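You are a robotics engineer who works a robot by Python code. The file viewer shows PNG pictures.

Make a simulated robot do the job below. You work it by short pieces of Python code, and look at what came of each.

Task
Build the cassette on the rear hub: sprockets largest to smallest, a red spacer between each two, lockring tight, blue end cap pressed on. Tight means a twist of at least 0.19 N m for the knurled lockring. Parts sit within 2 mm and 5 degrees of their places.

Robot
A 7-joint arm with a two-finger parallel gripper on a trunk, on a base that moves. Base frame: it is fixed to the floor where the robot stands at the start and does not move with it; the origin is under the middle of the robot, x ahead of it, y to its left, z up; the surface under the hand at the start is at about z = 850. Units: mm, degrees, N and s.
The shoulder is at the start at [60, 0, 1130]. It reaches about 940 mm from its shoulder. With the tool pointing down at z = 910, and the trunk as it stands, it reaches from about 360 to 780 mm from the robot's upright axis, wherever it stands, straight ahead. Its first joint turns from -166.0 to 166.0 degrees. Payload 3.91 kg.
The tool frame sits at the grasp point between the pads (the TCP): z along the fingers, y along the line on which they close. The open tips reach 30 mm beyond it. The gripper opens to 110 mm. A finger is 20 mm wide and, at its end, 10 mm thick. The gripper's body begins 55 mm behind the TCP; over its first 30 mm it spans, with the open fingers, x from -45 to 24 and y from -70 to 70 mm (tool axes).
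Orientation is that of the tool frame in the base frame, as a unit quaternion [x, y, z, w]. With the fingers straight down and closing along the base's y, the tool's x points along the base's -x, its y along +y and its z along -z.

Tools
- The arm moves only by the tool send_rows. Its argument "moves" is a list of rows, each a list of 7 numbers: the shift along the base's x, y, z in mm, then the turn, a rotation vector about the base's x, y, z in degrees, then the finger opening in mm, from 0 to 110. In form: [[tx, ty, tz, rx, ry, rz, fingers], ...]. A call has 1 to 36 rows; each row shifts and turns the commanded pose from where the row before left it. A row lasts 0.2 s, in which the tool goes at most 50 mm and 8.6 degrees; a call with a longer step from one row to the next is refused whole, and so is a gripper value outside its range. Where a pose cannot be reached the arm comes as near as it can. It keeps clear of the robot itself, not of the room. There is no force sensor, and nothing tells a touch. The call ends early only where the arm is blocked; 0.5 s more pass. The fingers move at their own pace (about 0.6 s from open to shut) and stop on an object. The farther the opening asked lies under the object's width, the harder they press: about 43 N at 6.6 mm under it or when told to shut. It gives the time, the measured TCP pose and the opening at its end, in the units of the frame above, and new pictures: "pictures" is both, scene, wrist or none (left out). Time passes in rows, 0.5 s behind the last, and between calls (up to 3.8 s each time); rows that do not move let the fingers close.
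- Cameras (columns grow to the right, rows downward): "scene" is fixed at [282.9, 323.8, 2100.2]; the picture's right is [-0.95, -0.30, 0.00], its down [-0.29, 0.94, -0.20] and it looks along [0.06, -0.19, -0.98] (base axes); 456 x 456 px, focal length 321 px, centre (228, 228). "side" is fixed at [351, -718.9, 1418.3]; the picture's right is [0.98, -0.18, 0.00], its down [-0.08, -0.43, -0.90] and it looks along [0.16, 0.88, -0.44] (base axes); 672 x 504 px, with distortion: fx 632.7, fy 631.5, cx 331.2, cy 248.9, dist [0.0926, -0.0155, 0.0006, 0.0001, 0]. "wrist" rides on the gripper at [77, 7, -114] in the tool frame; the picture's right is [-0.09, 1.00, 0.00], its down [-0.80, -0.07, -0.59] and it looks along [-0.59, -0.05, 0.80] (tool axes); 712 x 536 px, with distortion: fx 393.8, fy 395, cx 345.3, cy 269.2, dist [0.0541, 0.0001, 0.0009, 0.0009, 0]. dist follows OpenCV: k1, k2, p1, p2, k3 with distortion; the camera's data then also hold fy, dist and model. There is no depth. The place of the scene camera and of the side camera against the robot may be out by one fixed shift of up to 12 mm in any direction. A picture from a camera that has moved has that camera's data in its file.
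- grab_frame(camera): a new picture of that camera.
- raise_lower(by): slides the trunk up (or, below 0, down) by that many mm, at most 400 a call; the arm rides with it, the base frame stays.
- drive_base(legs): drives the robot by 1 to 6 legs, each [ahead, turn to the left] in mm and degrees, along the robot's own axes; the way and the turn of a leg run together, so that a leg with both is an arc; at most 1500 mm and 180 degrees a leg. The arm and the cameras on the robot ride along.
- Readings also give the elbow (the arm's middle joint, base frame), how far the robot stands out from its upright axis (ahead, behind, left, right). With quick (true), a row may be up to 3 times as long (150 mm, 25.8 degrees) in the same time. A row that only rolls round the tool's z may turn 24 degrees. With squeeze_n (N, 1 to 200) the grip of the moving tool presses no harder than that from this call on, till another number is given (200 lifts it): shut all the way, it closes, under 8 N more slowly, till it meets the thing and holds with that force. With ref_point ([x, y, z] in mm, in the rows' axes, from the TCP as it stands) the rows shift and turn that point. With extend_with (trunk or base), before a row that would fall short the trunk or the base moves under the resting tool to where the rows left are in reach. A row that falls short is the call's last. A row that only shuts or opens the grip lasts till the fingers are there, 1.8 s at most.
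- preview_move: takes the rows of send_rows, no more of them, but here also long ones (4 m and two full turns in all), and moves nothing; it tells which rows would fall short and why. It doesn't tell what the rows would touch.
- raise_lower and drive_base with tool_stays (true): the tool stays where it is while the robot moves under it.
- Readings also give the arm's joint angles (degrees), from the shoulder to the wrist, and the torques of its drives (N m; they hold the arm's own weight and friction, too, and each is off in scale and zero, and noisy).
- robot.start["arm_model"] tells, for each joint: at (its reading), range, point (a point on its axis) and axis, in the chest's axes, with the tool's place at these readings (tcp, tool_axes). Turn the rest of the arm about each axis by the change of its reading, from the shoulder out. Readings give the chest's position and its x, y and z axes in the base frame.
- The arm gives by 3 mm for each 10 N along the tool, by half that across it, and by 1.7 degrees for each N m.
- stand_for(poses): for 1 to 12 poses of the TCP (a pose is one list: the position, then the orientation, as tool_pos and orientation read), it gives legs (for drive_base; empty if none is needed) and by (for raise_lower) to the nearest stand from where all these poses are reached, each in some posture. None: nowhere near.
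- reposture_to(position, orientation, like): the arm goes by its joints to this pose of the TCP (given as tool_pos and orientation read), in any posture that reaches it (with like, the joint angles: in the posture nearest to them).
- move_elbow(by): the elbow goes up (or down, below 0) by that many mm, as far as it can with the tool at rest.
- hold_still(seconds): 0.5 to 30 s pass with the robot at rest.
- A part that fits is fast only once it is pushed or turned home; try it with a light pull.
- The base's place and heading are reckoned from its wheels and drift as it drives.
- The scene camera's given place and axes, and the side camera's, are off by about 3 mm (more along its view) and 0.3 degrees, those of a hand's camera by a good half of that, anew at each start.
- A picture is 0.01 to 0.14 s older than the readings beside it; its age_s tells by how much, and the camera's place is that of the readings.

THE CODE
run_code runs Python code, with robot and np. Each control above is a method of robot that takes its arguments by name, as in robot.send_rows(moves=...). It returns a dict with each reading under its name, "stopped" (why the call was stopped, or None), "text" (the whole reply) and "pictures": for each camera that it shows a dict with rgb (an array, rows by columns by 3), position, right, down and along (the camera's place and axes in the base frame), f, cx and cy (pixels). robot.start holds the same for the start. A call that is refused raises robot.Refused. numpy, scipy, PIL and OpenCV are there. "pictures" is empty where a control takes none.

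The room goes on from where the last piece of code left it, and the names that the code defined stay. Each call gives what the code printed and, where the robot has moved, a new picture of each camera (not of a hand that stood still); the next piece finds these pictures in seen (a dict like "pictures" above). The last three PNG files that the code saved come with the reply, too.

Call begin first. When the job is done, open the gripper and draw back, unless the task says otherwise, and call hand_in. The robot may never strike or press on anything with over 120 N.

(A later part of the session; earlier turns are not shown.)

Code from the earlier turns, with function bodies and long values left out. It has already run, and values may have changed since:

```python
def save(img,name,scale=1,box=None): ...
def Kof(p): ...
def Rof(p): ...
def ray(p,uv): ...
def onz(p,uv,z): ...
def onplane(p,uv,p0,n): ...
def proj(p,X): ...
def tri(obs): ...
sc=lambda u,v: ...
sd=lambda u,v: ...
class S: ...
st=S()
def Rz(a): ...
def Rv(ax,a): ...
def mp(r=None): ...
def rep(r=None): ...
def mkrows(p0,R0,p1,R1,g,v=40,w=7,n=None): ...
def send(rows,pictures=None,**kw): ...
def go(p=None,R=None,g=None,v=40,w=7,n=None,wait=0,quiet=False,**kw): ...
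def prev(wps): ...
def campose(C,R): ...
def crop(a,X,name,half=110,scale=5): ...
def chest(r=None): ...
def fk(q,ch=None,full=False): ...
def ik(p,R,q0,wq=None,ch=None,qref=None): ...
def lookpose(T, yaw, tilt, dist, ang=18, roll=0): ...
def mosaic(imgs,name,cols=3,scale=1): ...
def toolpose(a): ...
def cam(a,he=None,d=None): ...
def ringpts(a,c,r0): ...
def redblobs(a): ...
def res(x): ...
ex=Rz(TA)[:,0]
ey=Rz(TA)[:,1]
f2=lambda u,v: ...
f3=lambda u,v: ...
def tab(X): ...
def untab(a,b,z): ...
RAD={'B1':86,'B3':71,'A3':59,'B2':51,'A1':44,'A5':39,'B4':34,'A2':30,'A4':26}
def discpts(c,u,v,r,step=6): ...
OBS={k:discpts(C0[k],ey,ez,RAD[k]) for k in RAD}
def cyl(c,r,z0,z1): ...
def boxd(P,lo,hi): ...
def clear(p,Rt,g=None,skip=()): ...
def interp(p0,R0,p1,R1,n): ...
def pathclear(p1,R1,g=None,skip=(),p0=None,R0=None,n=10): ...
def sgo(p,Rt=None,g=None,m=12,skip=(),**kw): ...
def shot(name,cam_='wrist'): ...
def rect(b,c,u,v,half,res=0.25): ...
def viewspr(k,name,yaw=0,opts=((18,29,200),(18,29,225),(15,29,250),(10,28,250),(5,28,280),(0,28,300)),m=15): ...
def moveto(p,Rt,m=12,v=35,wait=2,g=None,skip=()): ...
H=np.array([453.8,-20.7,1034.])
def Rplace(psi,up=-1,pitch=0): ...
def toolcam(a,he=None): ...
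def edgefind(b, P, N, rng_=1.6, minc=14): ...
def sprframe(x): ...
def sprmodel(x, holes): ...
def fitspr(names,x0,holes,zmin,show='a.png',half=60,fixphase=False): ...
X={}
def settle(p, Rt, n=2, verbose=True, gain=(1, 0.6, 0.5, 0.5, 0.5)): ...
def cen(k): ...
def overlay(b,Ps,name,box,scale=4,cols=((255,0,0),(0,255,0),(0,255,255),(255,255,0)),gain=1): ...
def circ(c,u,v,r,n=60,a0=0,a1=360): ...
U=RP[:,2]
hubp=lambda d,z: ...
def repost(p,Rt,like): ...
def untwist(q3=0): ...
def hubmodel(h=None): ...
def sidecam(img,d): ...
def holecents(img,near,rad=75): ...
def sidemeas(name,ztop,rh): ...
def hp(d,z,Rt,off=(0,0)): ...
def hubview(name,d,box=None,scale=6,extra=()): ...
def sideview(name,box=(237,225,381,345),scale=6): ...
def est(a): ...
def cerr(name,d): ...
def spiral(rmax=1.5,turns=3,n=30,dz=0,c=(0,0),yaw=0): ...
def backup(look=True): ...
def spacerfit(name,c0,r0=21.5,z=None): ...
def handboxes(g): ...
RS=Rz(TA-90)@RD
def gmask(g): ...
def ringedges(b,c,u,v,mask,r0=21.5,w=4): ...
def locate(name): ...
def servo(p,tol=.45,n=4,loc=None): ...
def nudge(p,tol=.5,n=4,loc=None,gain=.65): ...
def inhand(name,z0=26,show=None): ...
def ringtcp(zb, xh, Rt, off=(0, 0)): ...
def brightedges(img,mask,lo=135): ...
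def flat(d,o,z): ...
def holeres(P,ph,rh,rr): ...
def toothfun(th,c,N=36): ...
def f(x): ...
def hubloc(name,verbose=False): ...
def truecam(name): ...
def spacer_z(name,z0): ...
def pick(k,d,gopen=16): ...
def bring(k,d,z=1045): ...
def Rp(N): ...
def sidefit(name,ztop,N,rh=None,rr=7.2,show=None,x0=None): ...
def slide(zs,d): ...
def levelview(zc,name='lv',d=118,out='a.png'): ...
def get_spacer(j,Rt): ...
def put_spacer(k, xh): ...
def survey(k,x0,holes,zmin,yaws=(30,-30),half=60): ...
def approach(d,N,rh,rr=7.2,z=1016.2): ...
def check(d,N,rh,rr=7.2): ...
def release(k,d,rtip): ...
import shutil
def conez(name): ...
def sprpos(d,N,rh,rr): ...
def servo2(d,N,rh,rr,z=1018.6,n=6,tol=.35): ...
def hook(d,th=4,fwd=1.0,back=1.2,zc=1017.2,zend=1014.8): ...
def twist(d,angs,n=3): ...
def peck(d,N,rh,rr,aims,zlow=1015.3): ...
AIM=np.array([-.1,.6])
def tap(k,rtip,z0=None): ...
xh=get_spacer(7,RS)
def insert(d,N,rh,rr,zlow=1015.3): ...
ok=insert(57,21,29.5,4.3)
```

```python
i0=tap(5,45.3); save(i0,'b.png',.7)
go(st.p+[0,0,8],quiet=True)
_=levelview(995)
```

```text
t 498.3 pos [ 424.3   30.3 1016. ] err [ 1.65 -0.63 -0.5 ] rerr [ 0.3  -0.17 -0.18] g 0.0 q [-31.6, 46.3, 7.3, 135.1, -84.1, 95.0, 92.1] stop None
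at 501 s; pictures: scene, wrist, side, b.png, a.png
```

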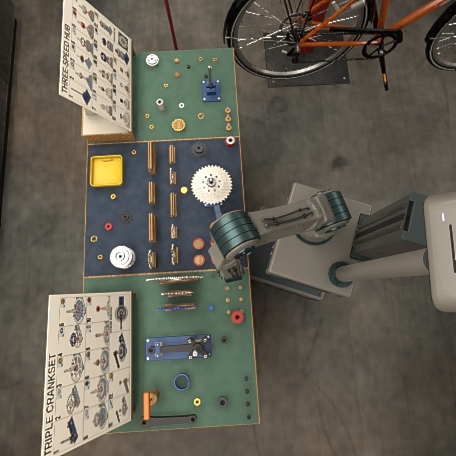

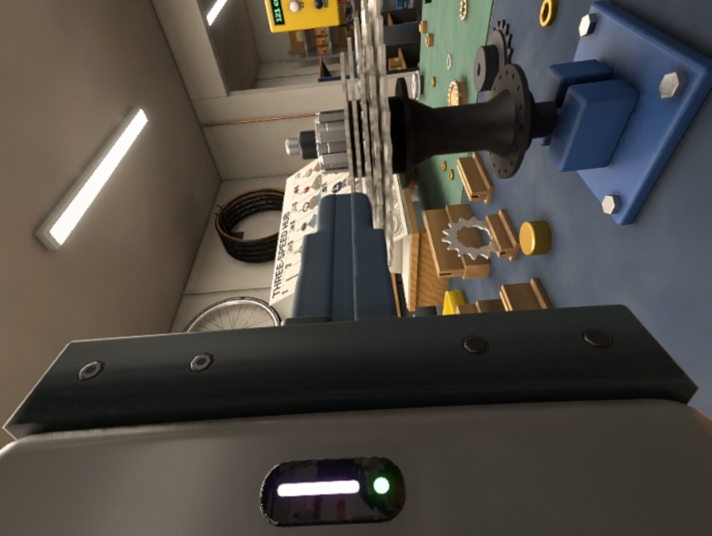

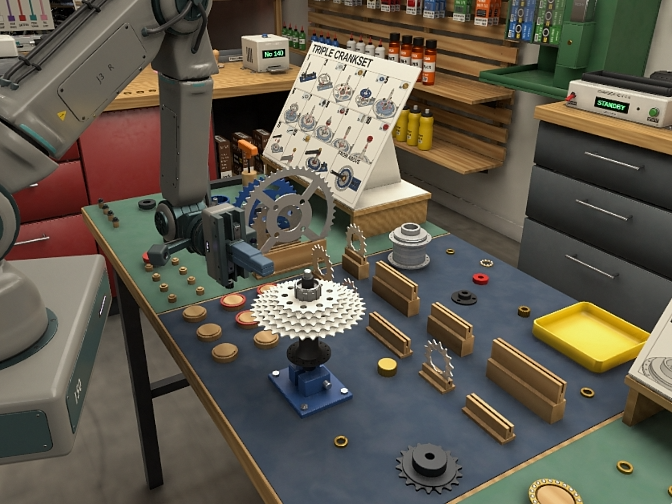

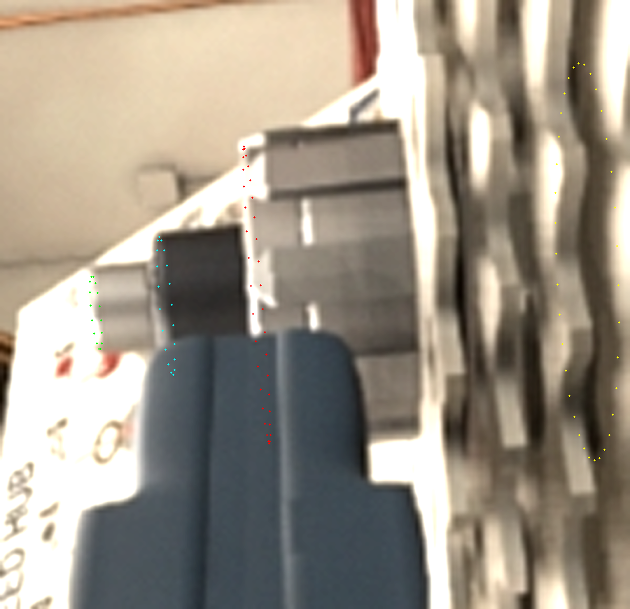

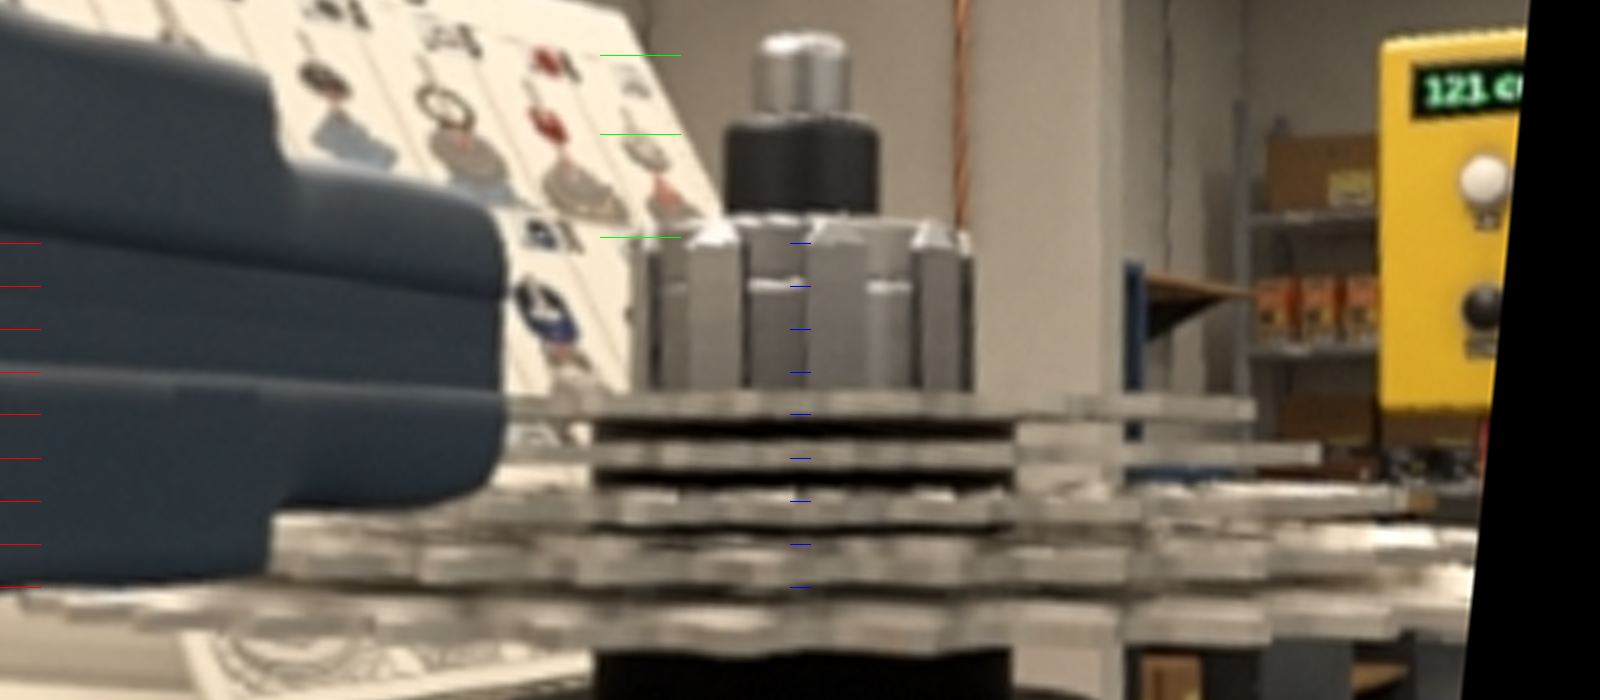

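```python
OBS['s5']=discpts([H[0],H[1],998.5],ex,ey,46)
backup()
xh=get_spacer(6,RS); put_spacer(5,xh); shutil.copy('a.png','b.png')
RAD['A5']=39.3
survey('A5',[157.6,236,893,0,-.9,0,16.,17.3,9,29.3,4.3],False,870,yaws=(35,18),half=45)
```

```text
t 506.1 pos [ 401.6   99.5 1109.9] err [ 1.6 -0.5 -0.1] rerr [ 0.    0.   -0.26] g 0.0 q [-6.7, 3.5, 9.8, 125.8, -0.7, 50.7, -13.8] stop None
t 511.0 pos [359.6 219.7 904.6] err [ 0.69 -1.72  0.18] rerr [ 0.22  0.12 -0.28] g 52.3 q [-31.2, 31.9, 5.8, 131.1, -9.6, 17.3, 114.6] stop None
  hover [-0.19 -0.69  0.71]
  err [ 1.48 -0.6  -0.46]
  err [ 0.38 -0.68 -0.43]
  err [ 0.39 -0.65 -0.45]
  err [ 0.17  0.41 -0.58]
  err [ 0.48 -0.41  0.29]
t 516.9 pos [360.2 222.2 886.5] err [1.29 0.78 0.08] rerr [ 0.22  0.12 -0.28] g 42.0 q [-32.3, 34.9, 4.6, 130.6, -9.7, 14.7, 114.8] stop None
in hand [ 0.56 -0.11 25.61  0.64  0.95] 35 0.34468207596212386
hubloc [-0.34  0.    0.76 -0.23] 808 0.043402866973731836
  err [-0.38 -0.31  0.37]
1014 [ 0.37 -0.61  0.27]
in hand [-0.06 -0.2  27.05  0.25  0.08] 38 0.0970460599142318
1010 [ 0.23 -0.29  0.64]
in hand [-0.07 -0.21 27.04  0.2  -0.39] 38 0.12372917673249445
end [-0.2  -0.24  1.02]
hubloc [ 0.37 -0.35  1.16 -0.25] 742 0.04467991152338564
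t 535.4 pos [ 468.4  137.3 1109.1] err [-0.16  0.85 -0.9 ] rerr [-0.02  0.11 -0.23] g 110.0 q [-17.5, 13.6, 1.3, 112.4, -0.5, 54.1, -1.7] stop None
t 537.5 pos [492.6 206.9 960.2] err [ 1.31  1.34 -0.96] rerr [ 0.12 -0.03 -0.18] g 110.0 q [-5.7, 30.8, 18.5, 121.1, 4.4, 14.5, -39.5] stop None
t 538.6 pos [478.4 215.8 961. ] err [ 0.73  0.55 -0.16] rerr [ 0.18 -0.1  -0.28] g 110.0 q [-20.3, 28.0, 5.9, 124.2, 9.0, 10.4, -22.2] stop None
x [159.48 235.43 892.19  -0.07  -1.16   0.    16.07  17.38   9.    29.3    4.3 ] 
ds [ 0.04 -0.03  0.01 -0.22 -0.14 -0.59  0.1   0.25  0.36] n [63, 63, 63] med 0.14270917452640944
at 539 s; pictures: scene, wrist, side, b.png, a.png
```

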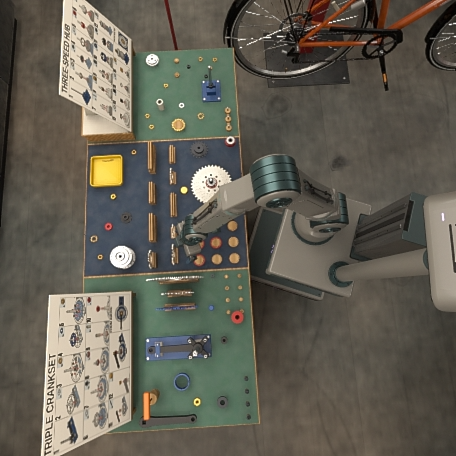

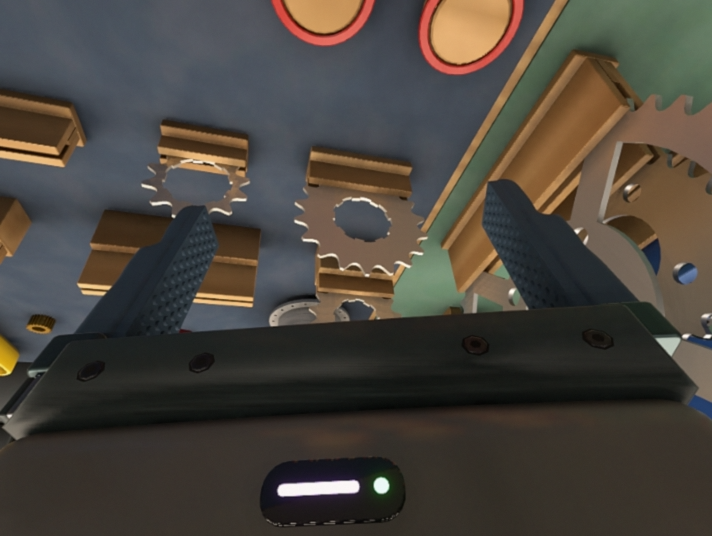

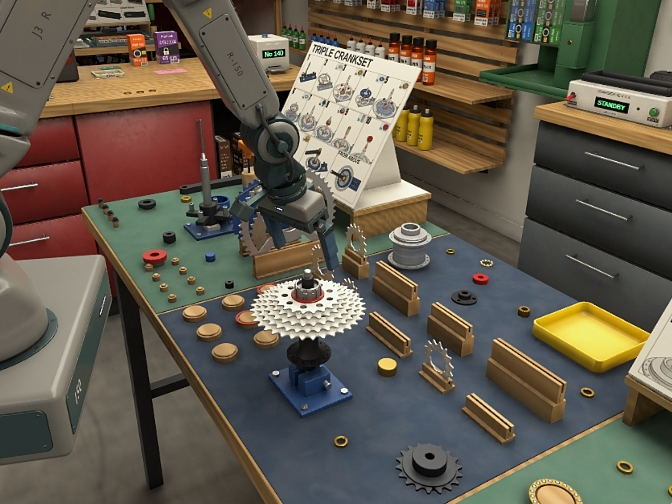

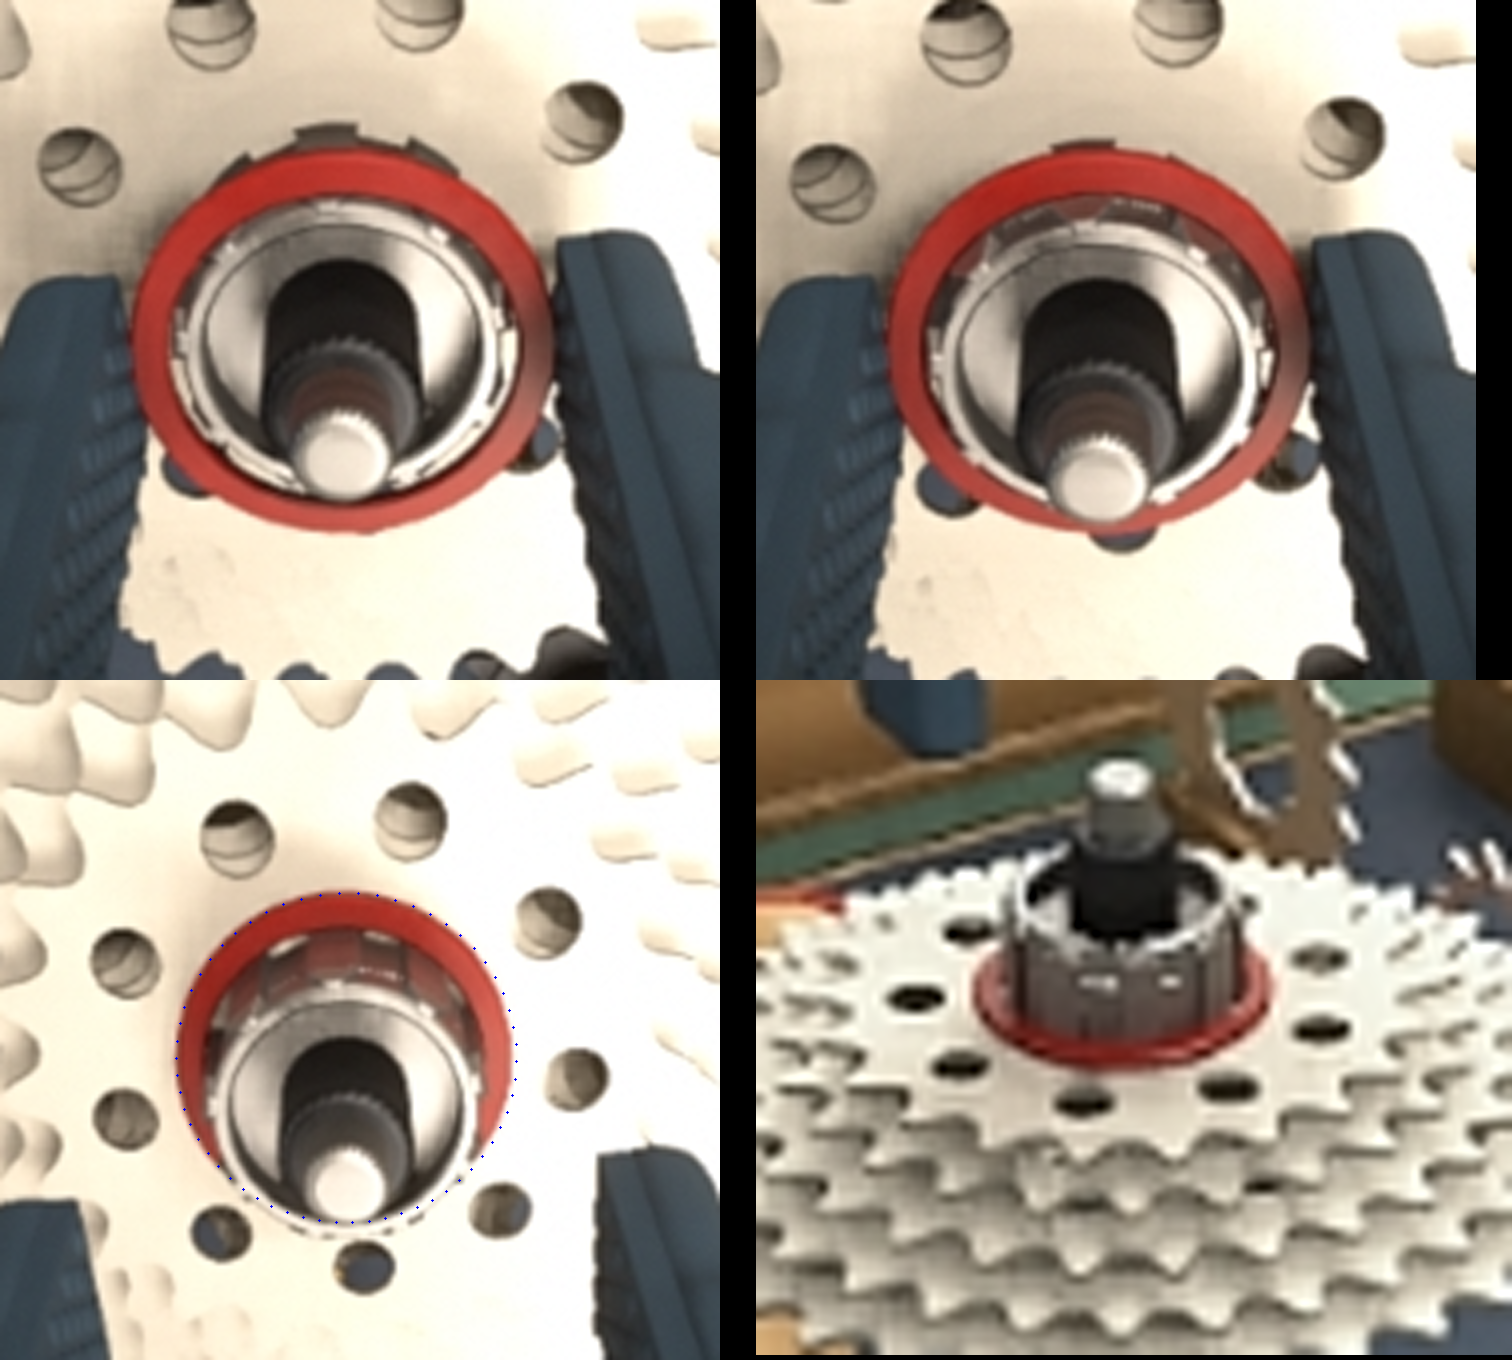

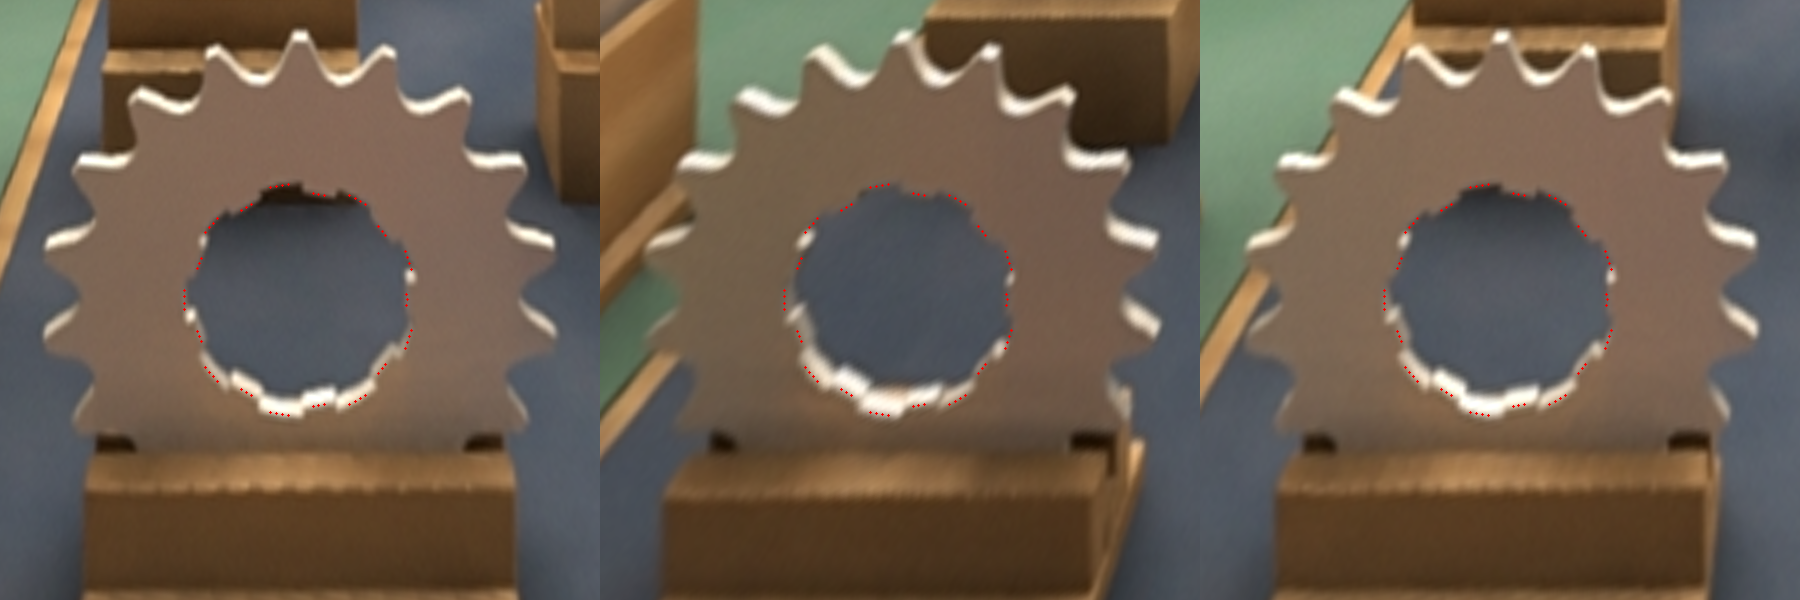

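```python
X['A5'][0]=158.1; X['A5'][2]=893.3
pick('A5',54.5); shutil.copy('a.png','b.png'); bring('A5',54.5); ok=insert(54.5,18,None,0); print(ok)
```

```text
clear at grasp (np.float64(45.6), 'B4', 'body')
settled err [ 1.32  0.65 -0.17] [-0.12  0.22  0.07]
settled err [0.49 0.26 0.12] [-0.06 -0.09 -0.02]
t 549.2 pos [516.6 254.9 949.6] err [-1.56 -1.16  1.8 ] rerr [ 0.57 -0.39  0.07] g 0.7 q [-20.2, 40.0, 11.9, 101.0, -11.5, 39.6, -72.8] stop None
grasp err [0.56 0.07 0.12] [-1.43 -1.03  1.33]
t 560.8 pos [ 424.8   27.1 1044.6] err [-0.85  1.13 -0.4 ] rerr [-0.19 -0.22  0.26] g 0.7 q [-34.5, 40.8, 3.7, 137.2, -84.1, 92.8, 88.3] stop None
settled err [-0.34 -0.64  1.03] [-0.03 -0.18 -0.26]
side centre [-0.79 -2.1 ] phase 10.55 tooth 0.26 dr 0.14 inl 200 220
  readings [  -0.57   -0.78 1046.17]
side centre [0.19 0.92] phase 10.53 tooth 0.29 dr 0.21 inl 176 223
   readings [   0.78    0.65 1019.32] z 1018.77
side centre [ 0.59 -0.14] phase 10.56 tooth 0.45 dr 0.22 inl 178 226
   readings [   1.11    0.32 1020.36] z 1019.66
readings [  -0.8     1.   1016.06] aim z 1015.3
side centre [-0.73 -0.08] phase 10.54 tooth 0.59 dr 0.23 inl 154 215
AIM [-0.1  0.6] -> z 1016.66
side centre [-0.27  0.83] phase 10.63 tooth 0.23 dr 0.12 inl 177 229
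   readings [  -0.32    1.02 1020.18] z 1019.53
readings [  -1.56    1.14 1017.32] aim z 1015.3
side centre [-1.41  0.68] phase 10.65 tooth 0.41 dr 0.33 inl 164 214
AIM [-0.1  0.6] -> z 1016.72
side centre [-0.93  0.68] phase 10.61 tooth 0.26 dr 0.25 inl 178 228
   readings [  -1.18    0.8  1019.53] z 1019.33
side centre [-0.89  0.83] phase 10.51 tooth 0.25 dr 0.26 inl 173 227
   readings [  -0.97    1.11 1019.25] z 1019.15
readings [   0.67    1.03 1016.8 ] aim z 1015.3
side centre [0.45 0.41] phase 10.59 tooth 0.28 dr 0.03 inl 161 221
AIM [0.4 0.6] -> z 1016.85
side centre [0.96 0.43] phase 10.65 tooth 0.41 dr 0.11 inl 175 230
   readings [   1.23    0.38 1018.58] z 1018.53
side centre [-0.16  1.41] phase 10.58 tooth 0.17 dr 0.19 inl 177 227
   readings [  -0.23    1.3  1019.16] z 1019.26
readings [   0.04    0.62 1015.86] aim z 1015.3
side centre [-0.21 -1.89] phase 10.61 tooth 0.59 dr 0.2 inl 134 215
AIM [-0.1  1.2] -> z 1015.76
side centre [0.11 0.28] phase 10.39 tooth 0.47 dr 0.17 inl 179 231
   readings [   0.62    0.6  1019.68] z 1019.33
side centre [0.38 0.74] phase 10.41 tooth 0.36 dr 0.2 inl 178 230
   readings [   0.63    0.56 1019.66] z 1019.36
readings [   0.02    0.33 1017.59] aim z 1015.3
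side centre [-0.46 -0.48] phase 10.49 tooth 0.38 dr 0.25 inl 148 212
AIM [-0.6  0.6] -> z 1016.59
side centre [-0.7   0.75] phase 10.46 tooth 0.32 dr 0.22 inl 174 225
   readings [  -0.54    0.79 1019.66] z 1019.21
side centre [-0.1   0.29] phase 10.6 tooth 0.3 dr 0.19 inl 180 225
   readings [  -0.14   -0.63 1018.66] z 1019.16
readings [   0.05    0.29 1016.38] aim z 1015.3
side centre [-0.56 -1.59] phase 10.5 tooth 0.33 dr 0.39 inl 142 214
AIM [-0.1  0. ] -> z 1016.03
False
at 580 s; pictures: scene, wrist, side, b.png, a.png
```

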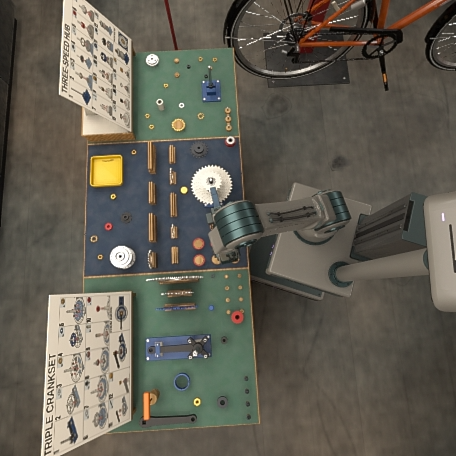

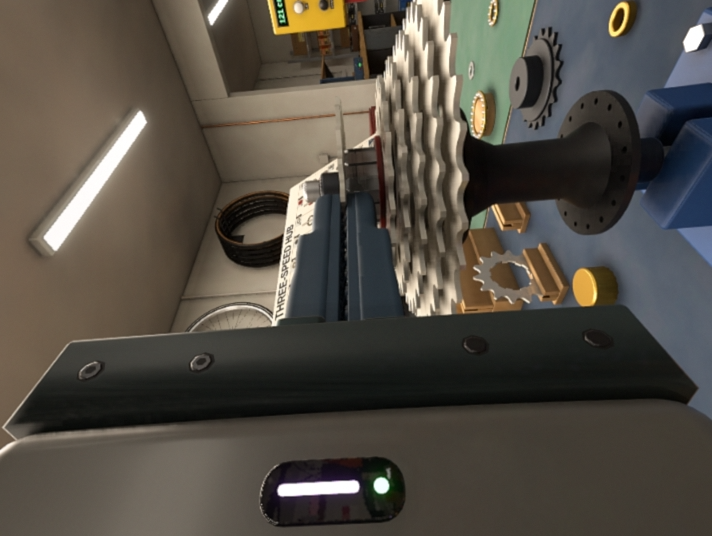

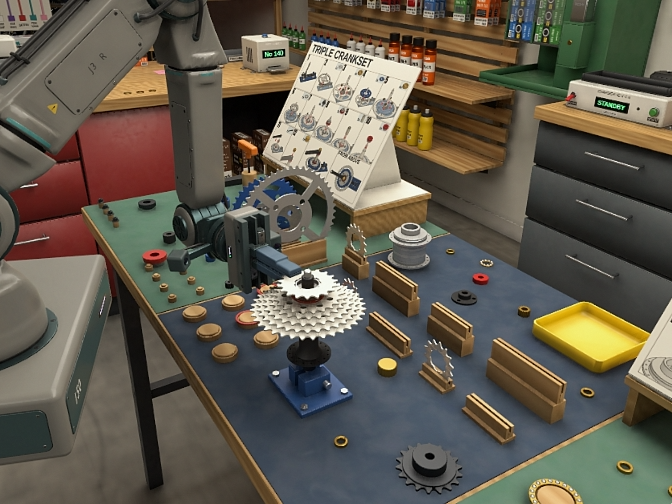

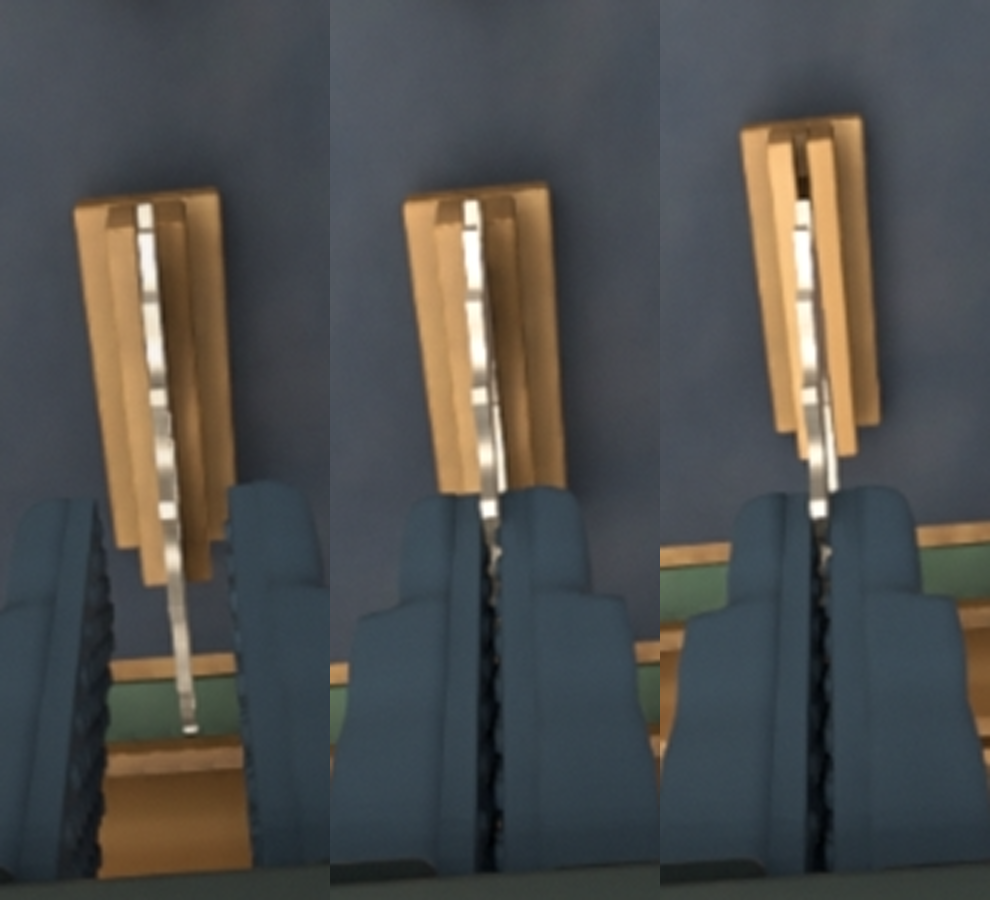

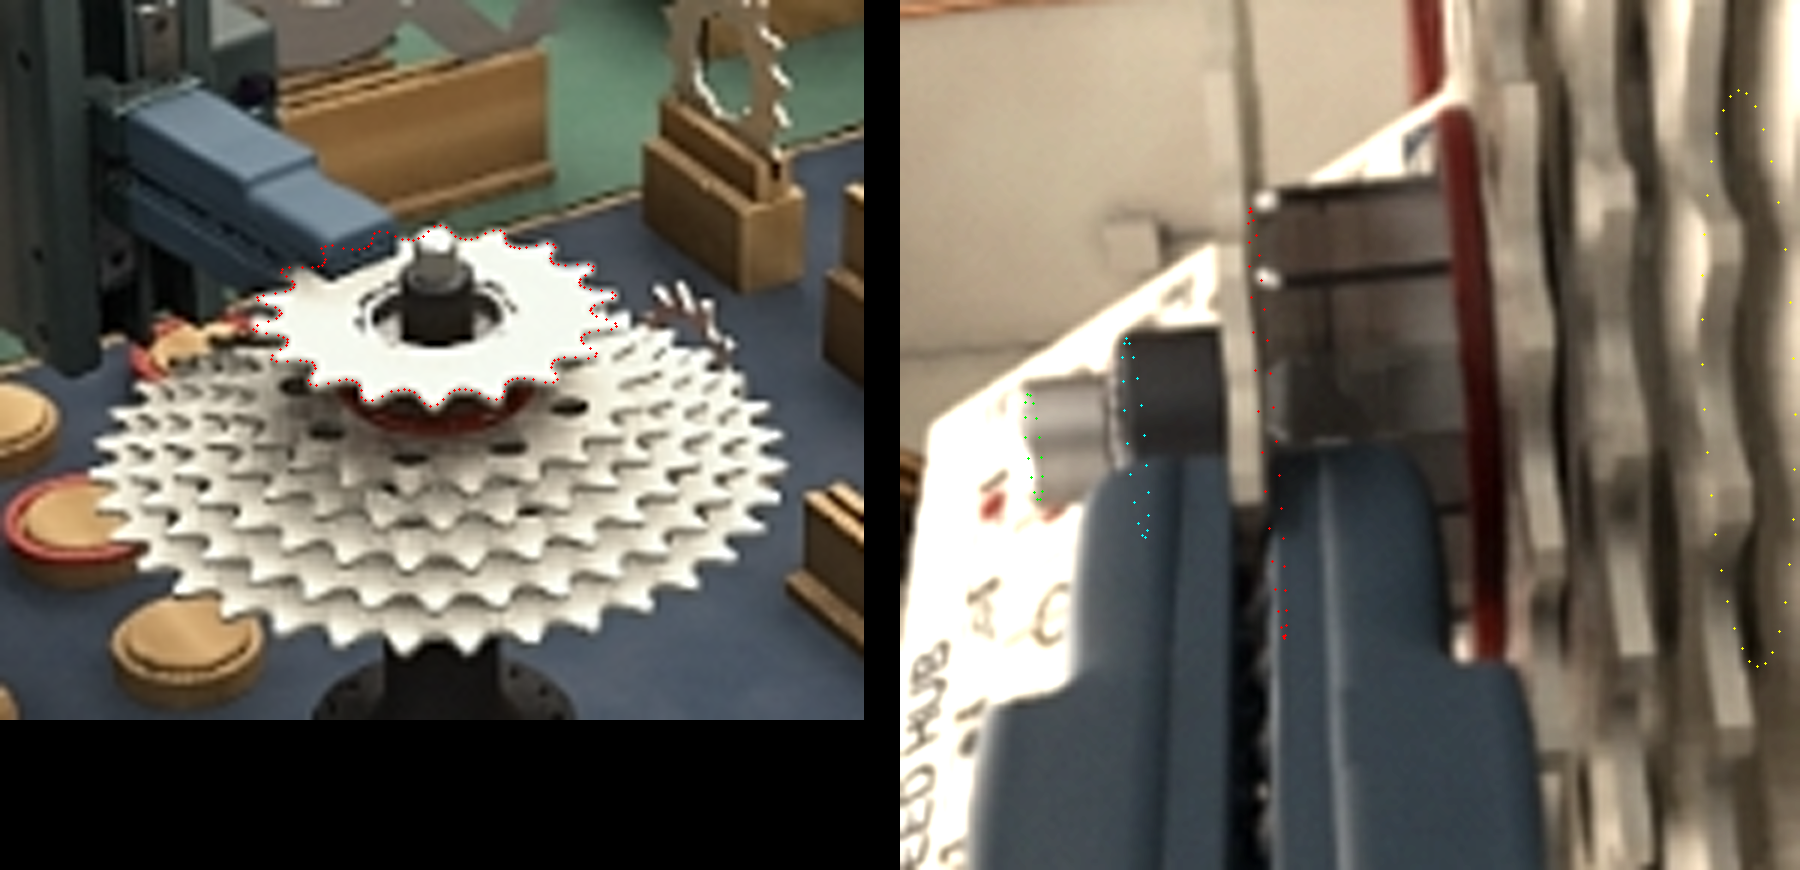

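```python
def ztrue(name,d): return cerr(name,d)[2]+1026.6-conez(name)[0]
go(st.p+[0,0,-2.3],v=1,wait=2,quiet=True); x=check(54.5,18,None,0); print(ztrue('r2',54.5))
```

```text
readings [  -0.84    0.38 1015.11] aim z 1013.0
side centre [-0.71 -4.17] phase 10.59 tooth 0.18 dr 0.17 inl 129 211
1014.7113322899781
at 581 s; pictures: scene, wrist, side, a.png
```

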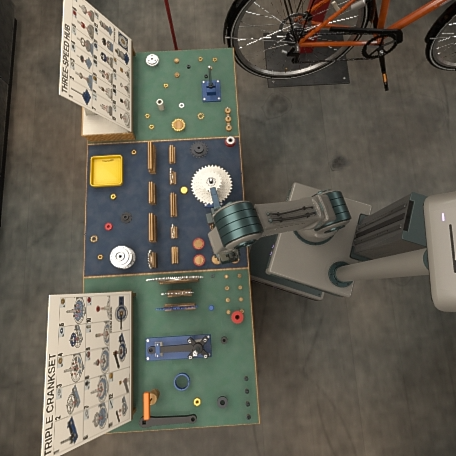

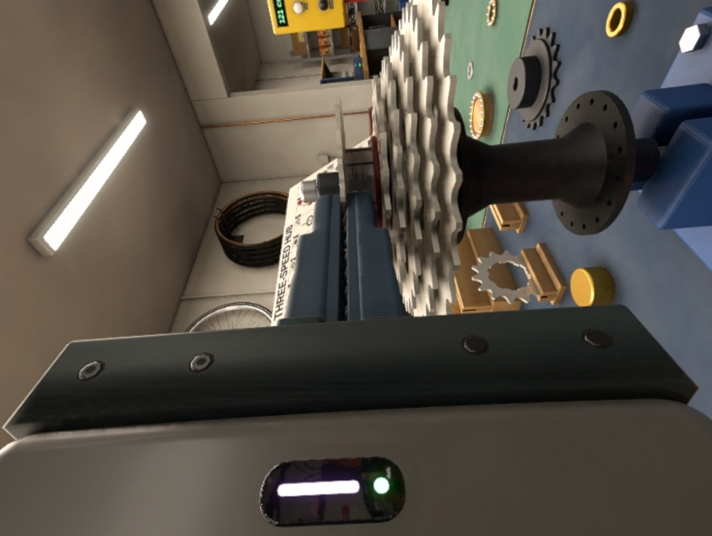

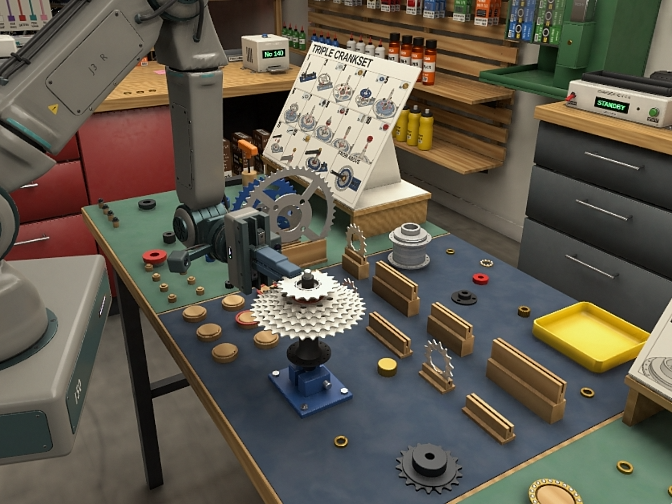

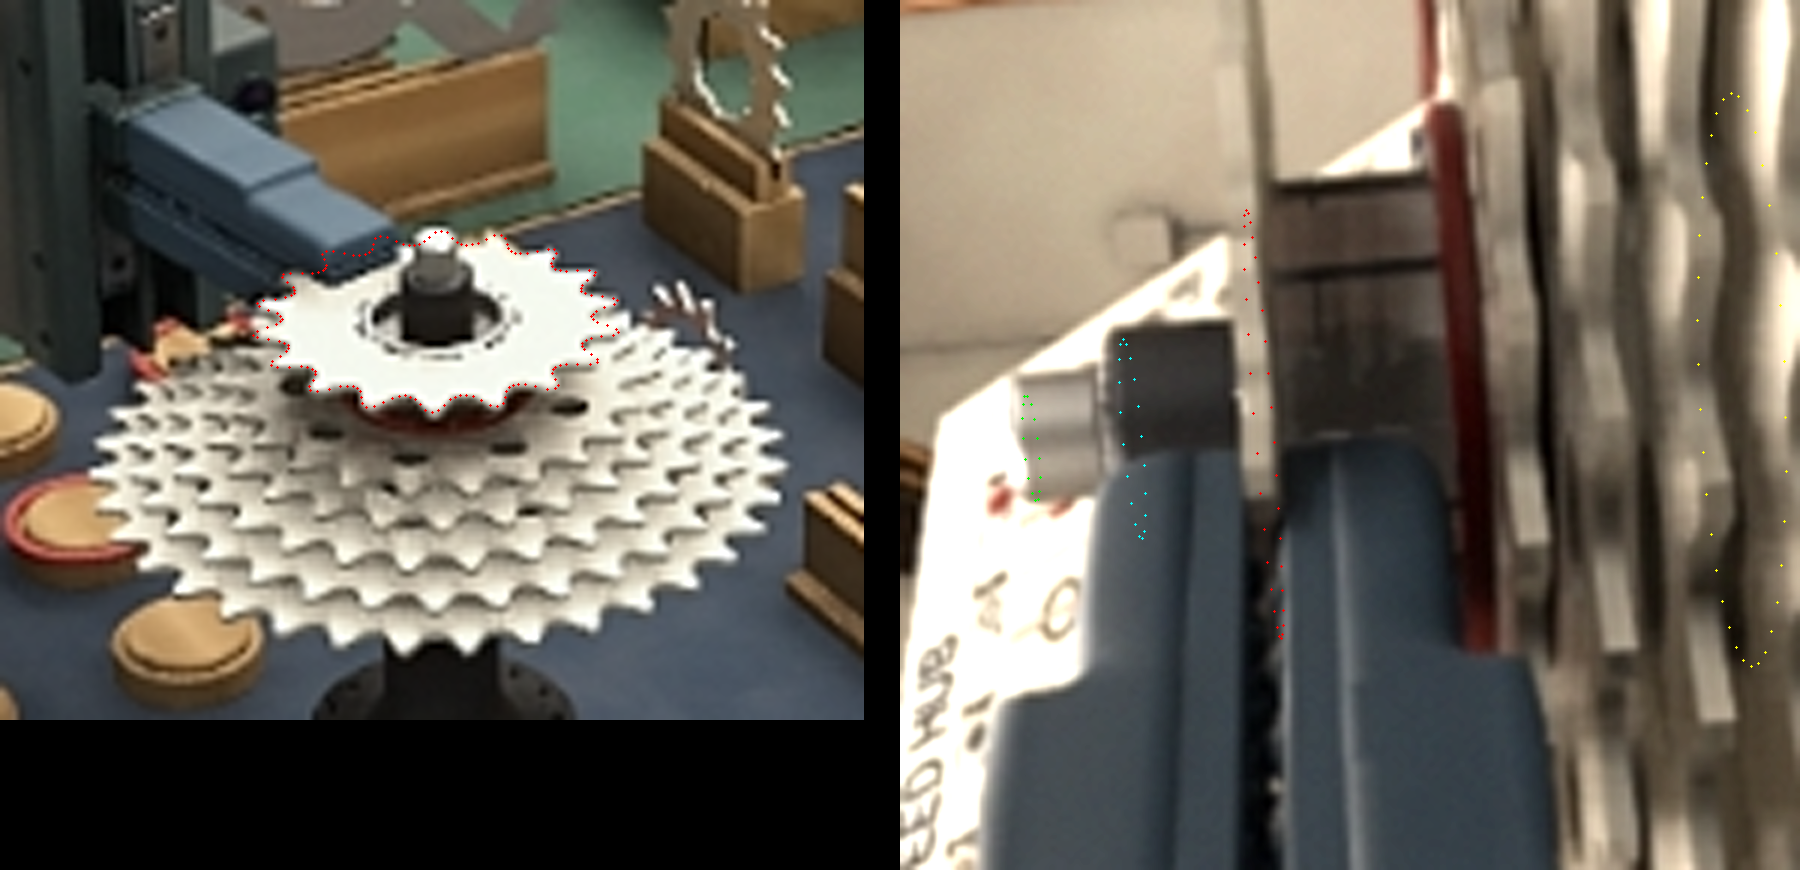

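```python
def letgo(d,rtip,g=6.5):
    go(g=g,wait=3,quiet=True); i0=hubview('r3',d)
    go(st.p-U*(rtip+30-d+9),v=5,wait=2,quiet=True); i1=hubview('r4',d); i2=sideview('r4s',(237,240,381,360))
    mosaic([i0,i1,i2],'a.png',3,.7); print(ztrue('r4',d),st.p[2])
go(st.p+[0,0,.6],quiet=True); letgo(54.5,39.3)
```

```text
1013.6150190343144 1013.6
at 584 s; pictures: scene, wrist, side, a.png
```

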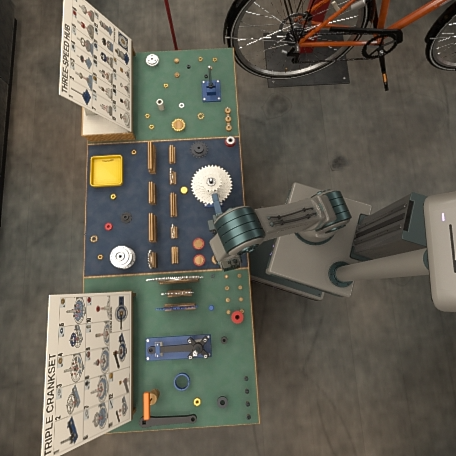

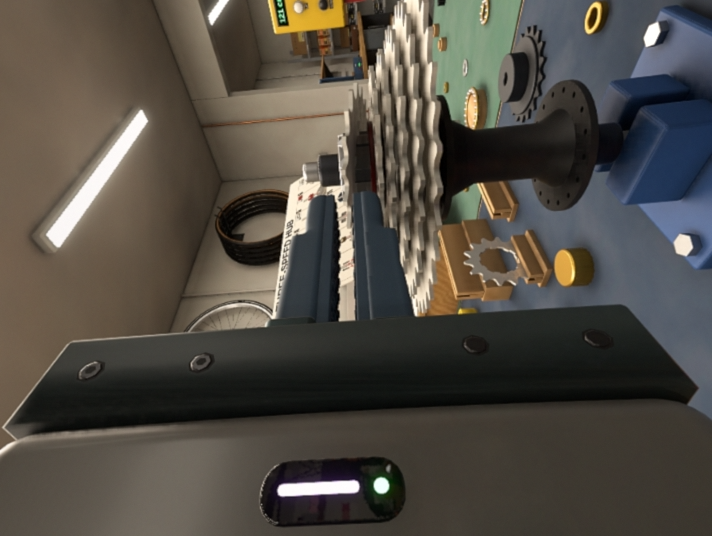

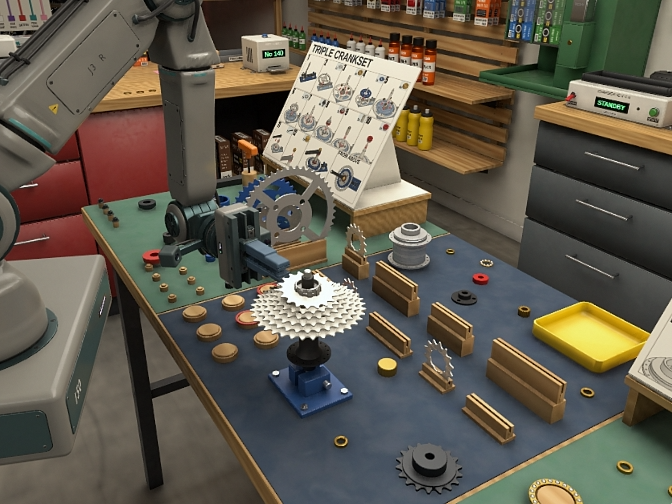

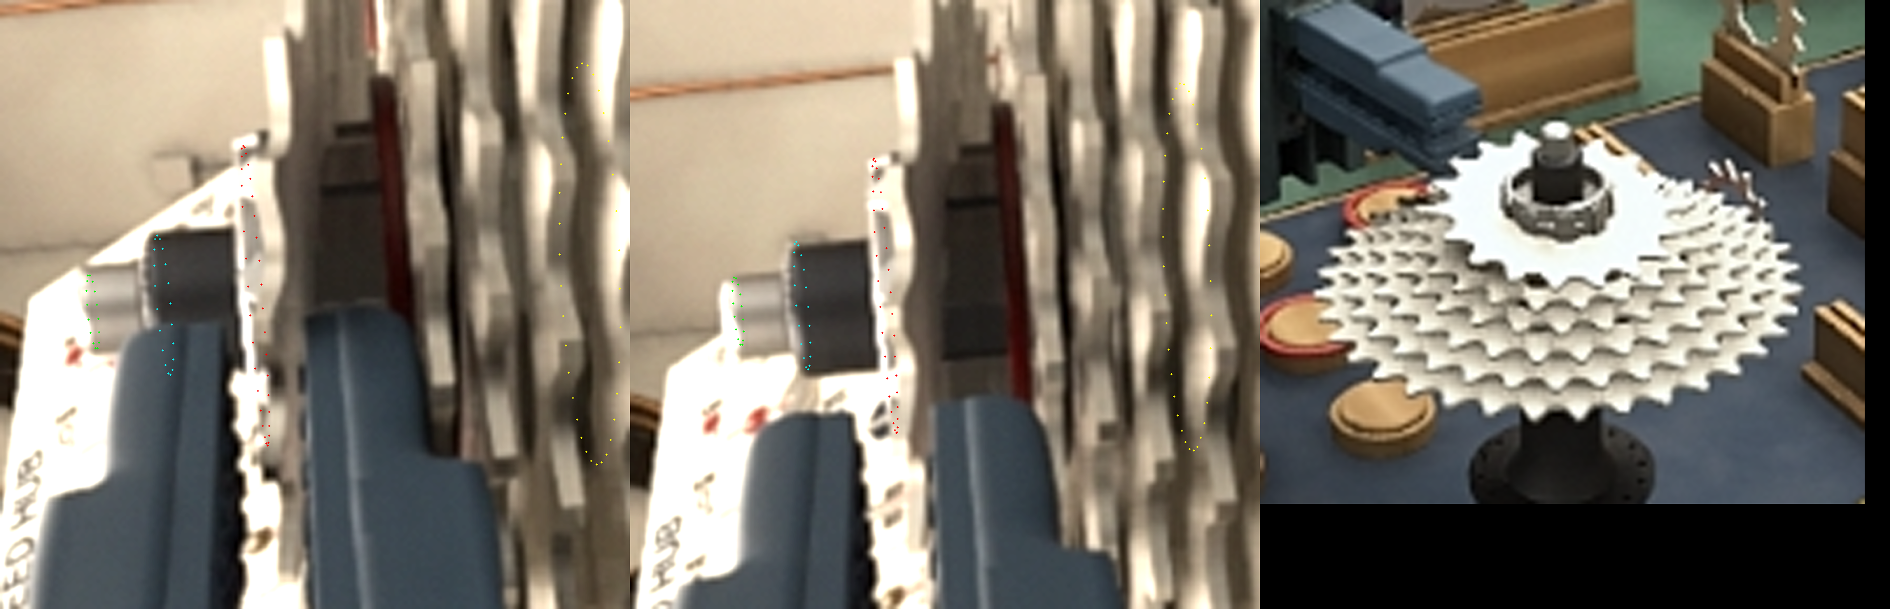

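```python
i0=tap(6,39.3,1013.8); save(i0,'b.png',.7)
go(st.p+[0,0,8],quiet=True)
_=levelview(1000)
```

```text
t 589.1 pos [ 426.4   24.5 1020.2] err [ 0.65 -1.3   0.4 ] rerr [ 0.02 -0.08 -0.51] g 0.1 q [-35.0, 45.3, 2.8, 135.6, -83.8, 92.0, 91.1] stop None
at 592 s; pictures: scene, wrist, side, b.png, a.png
```

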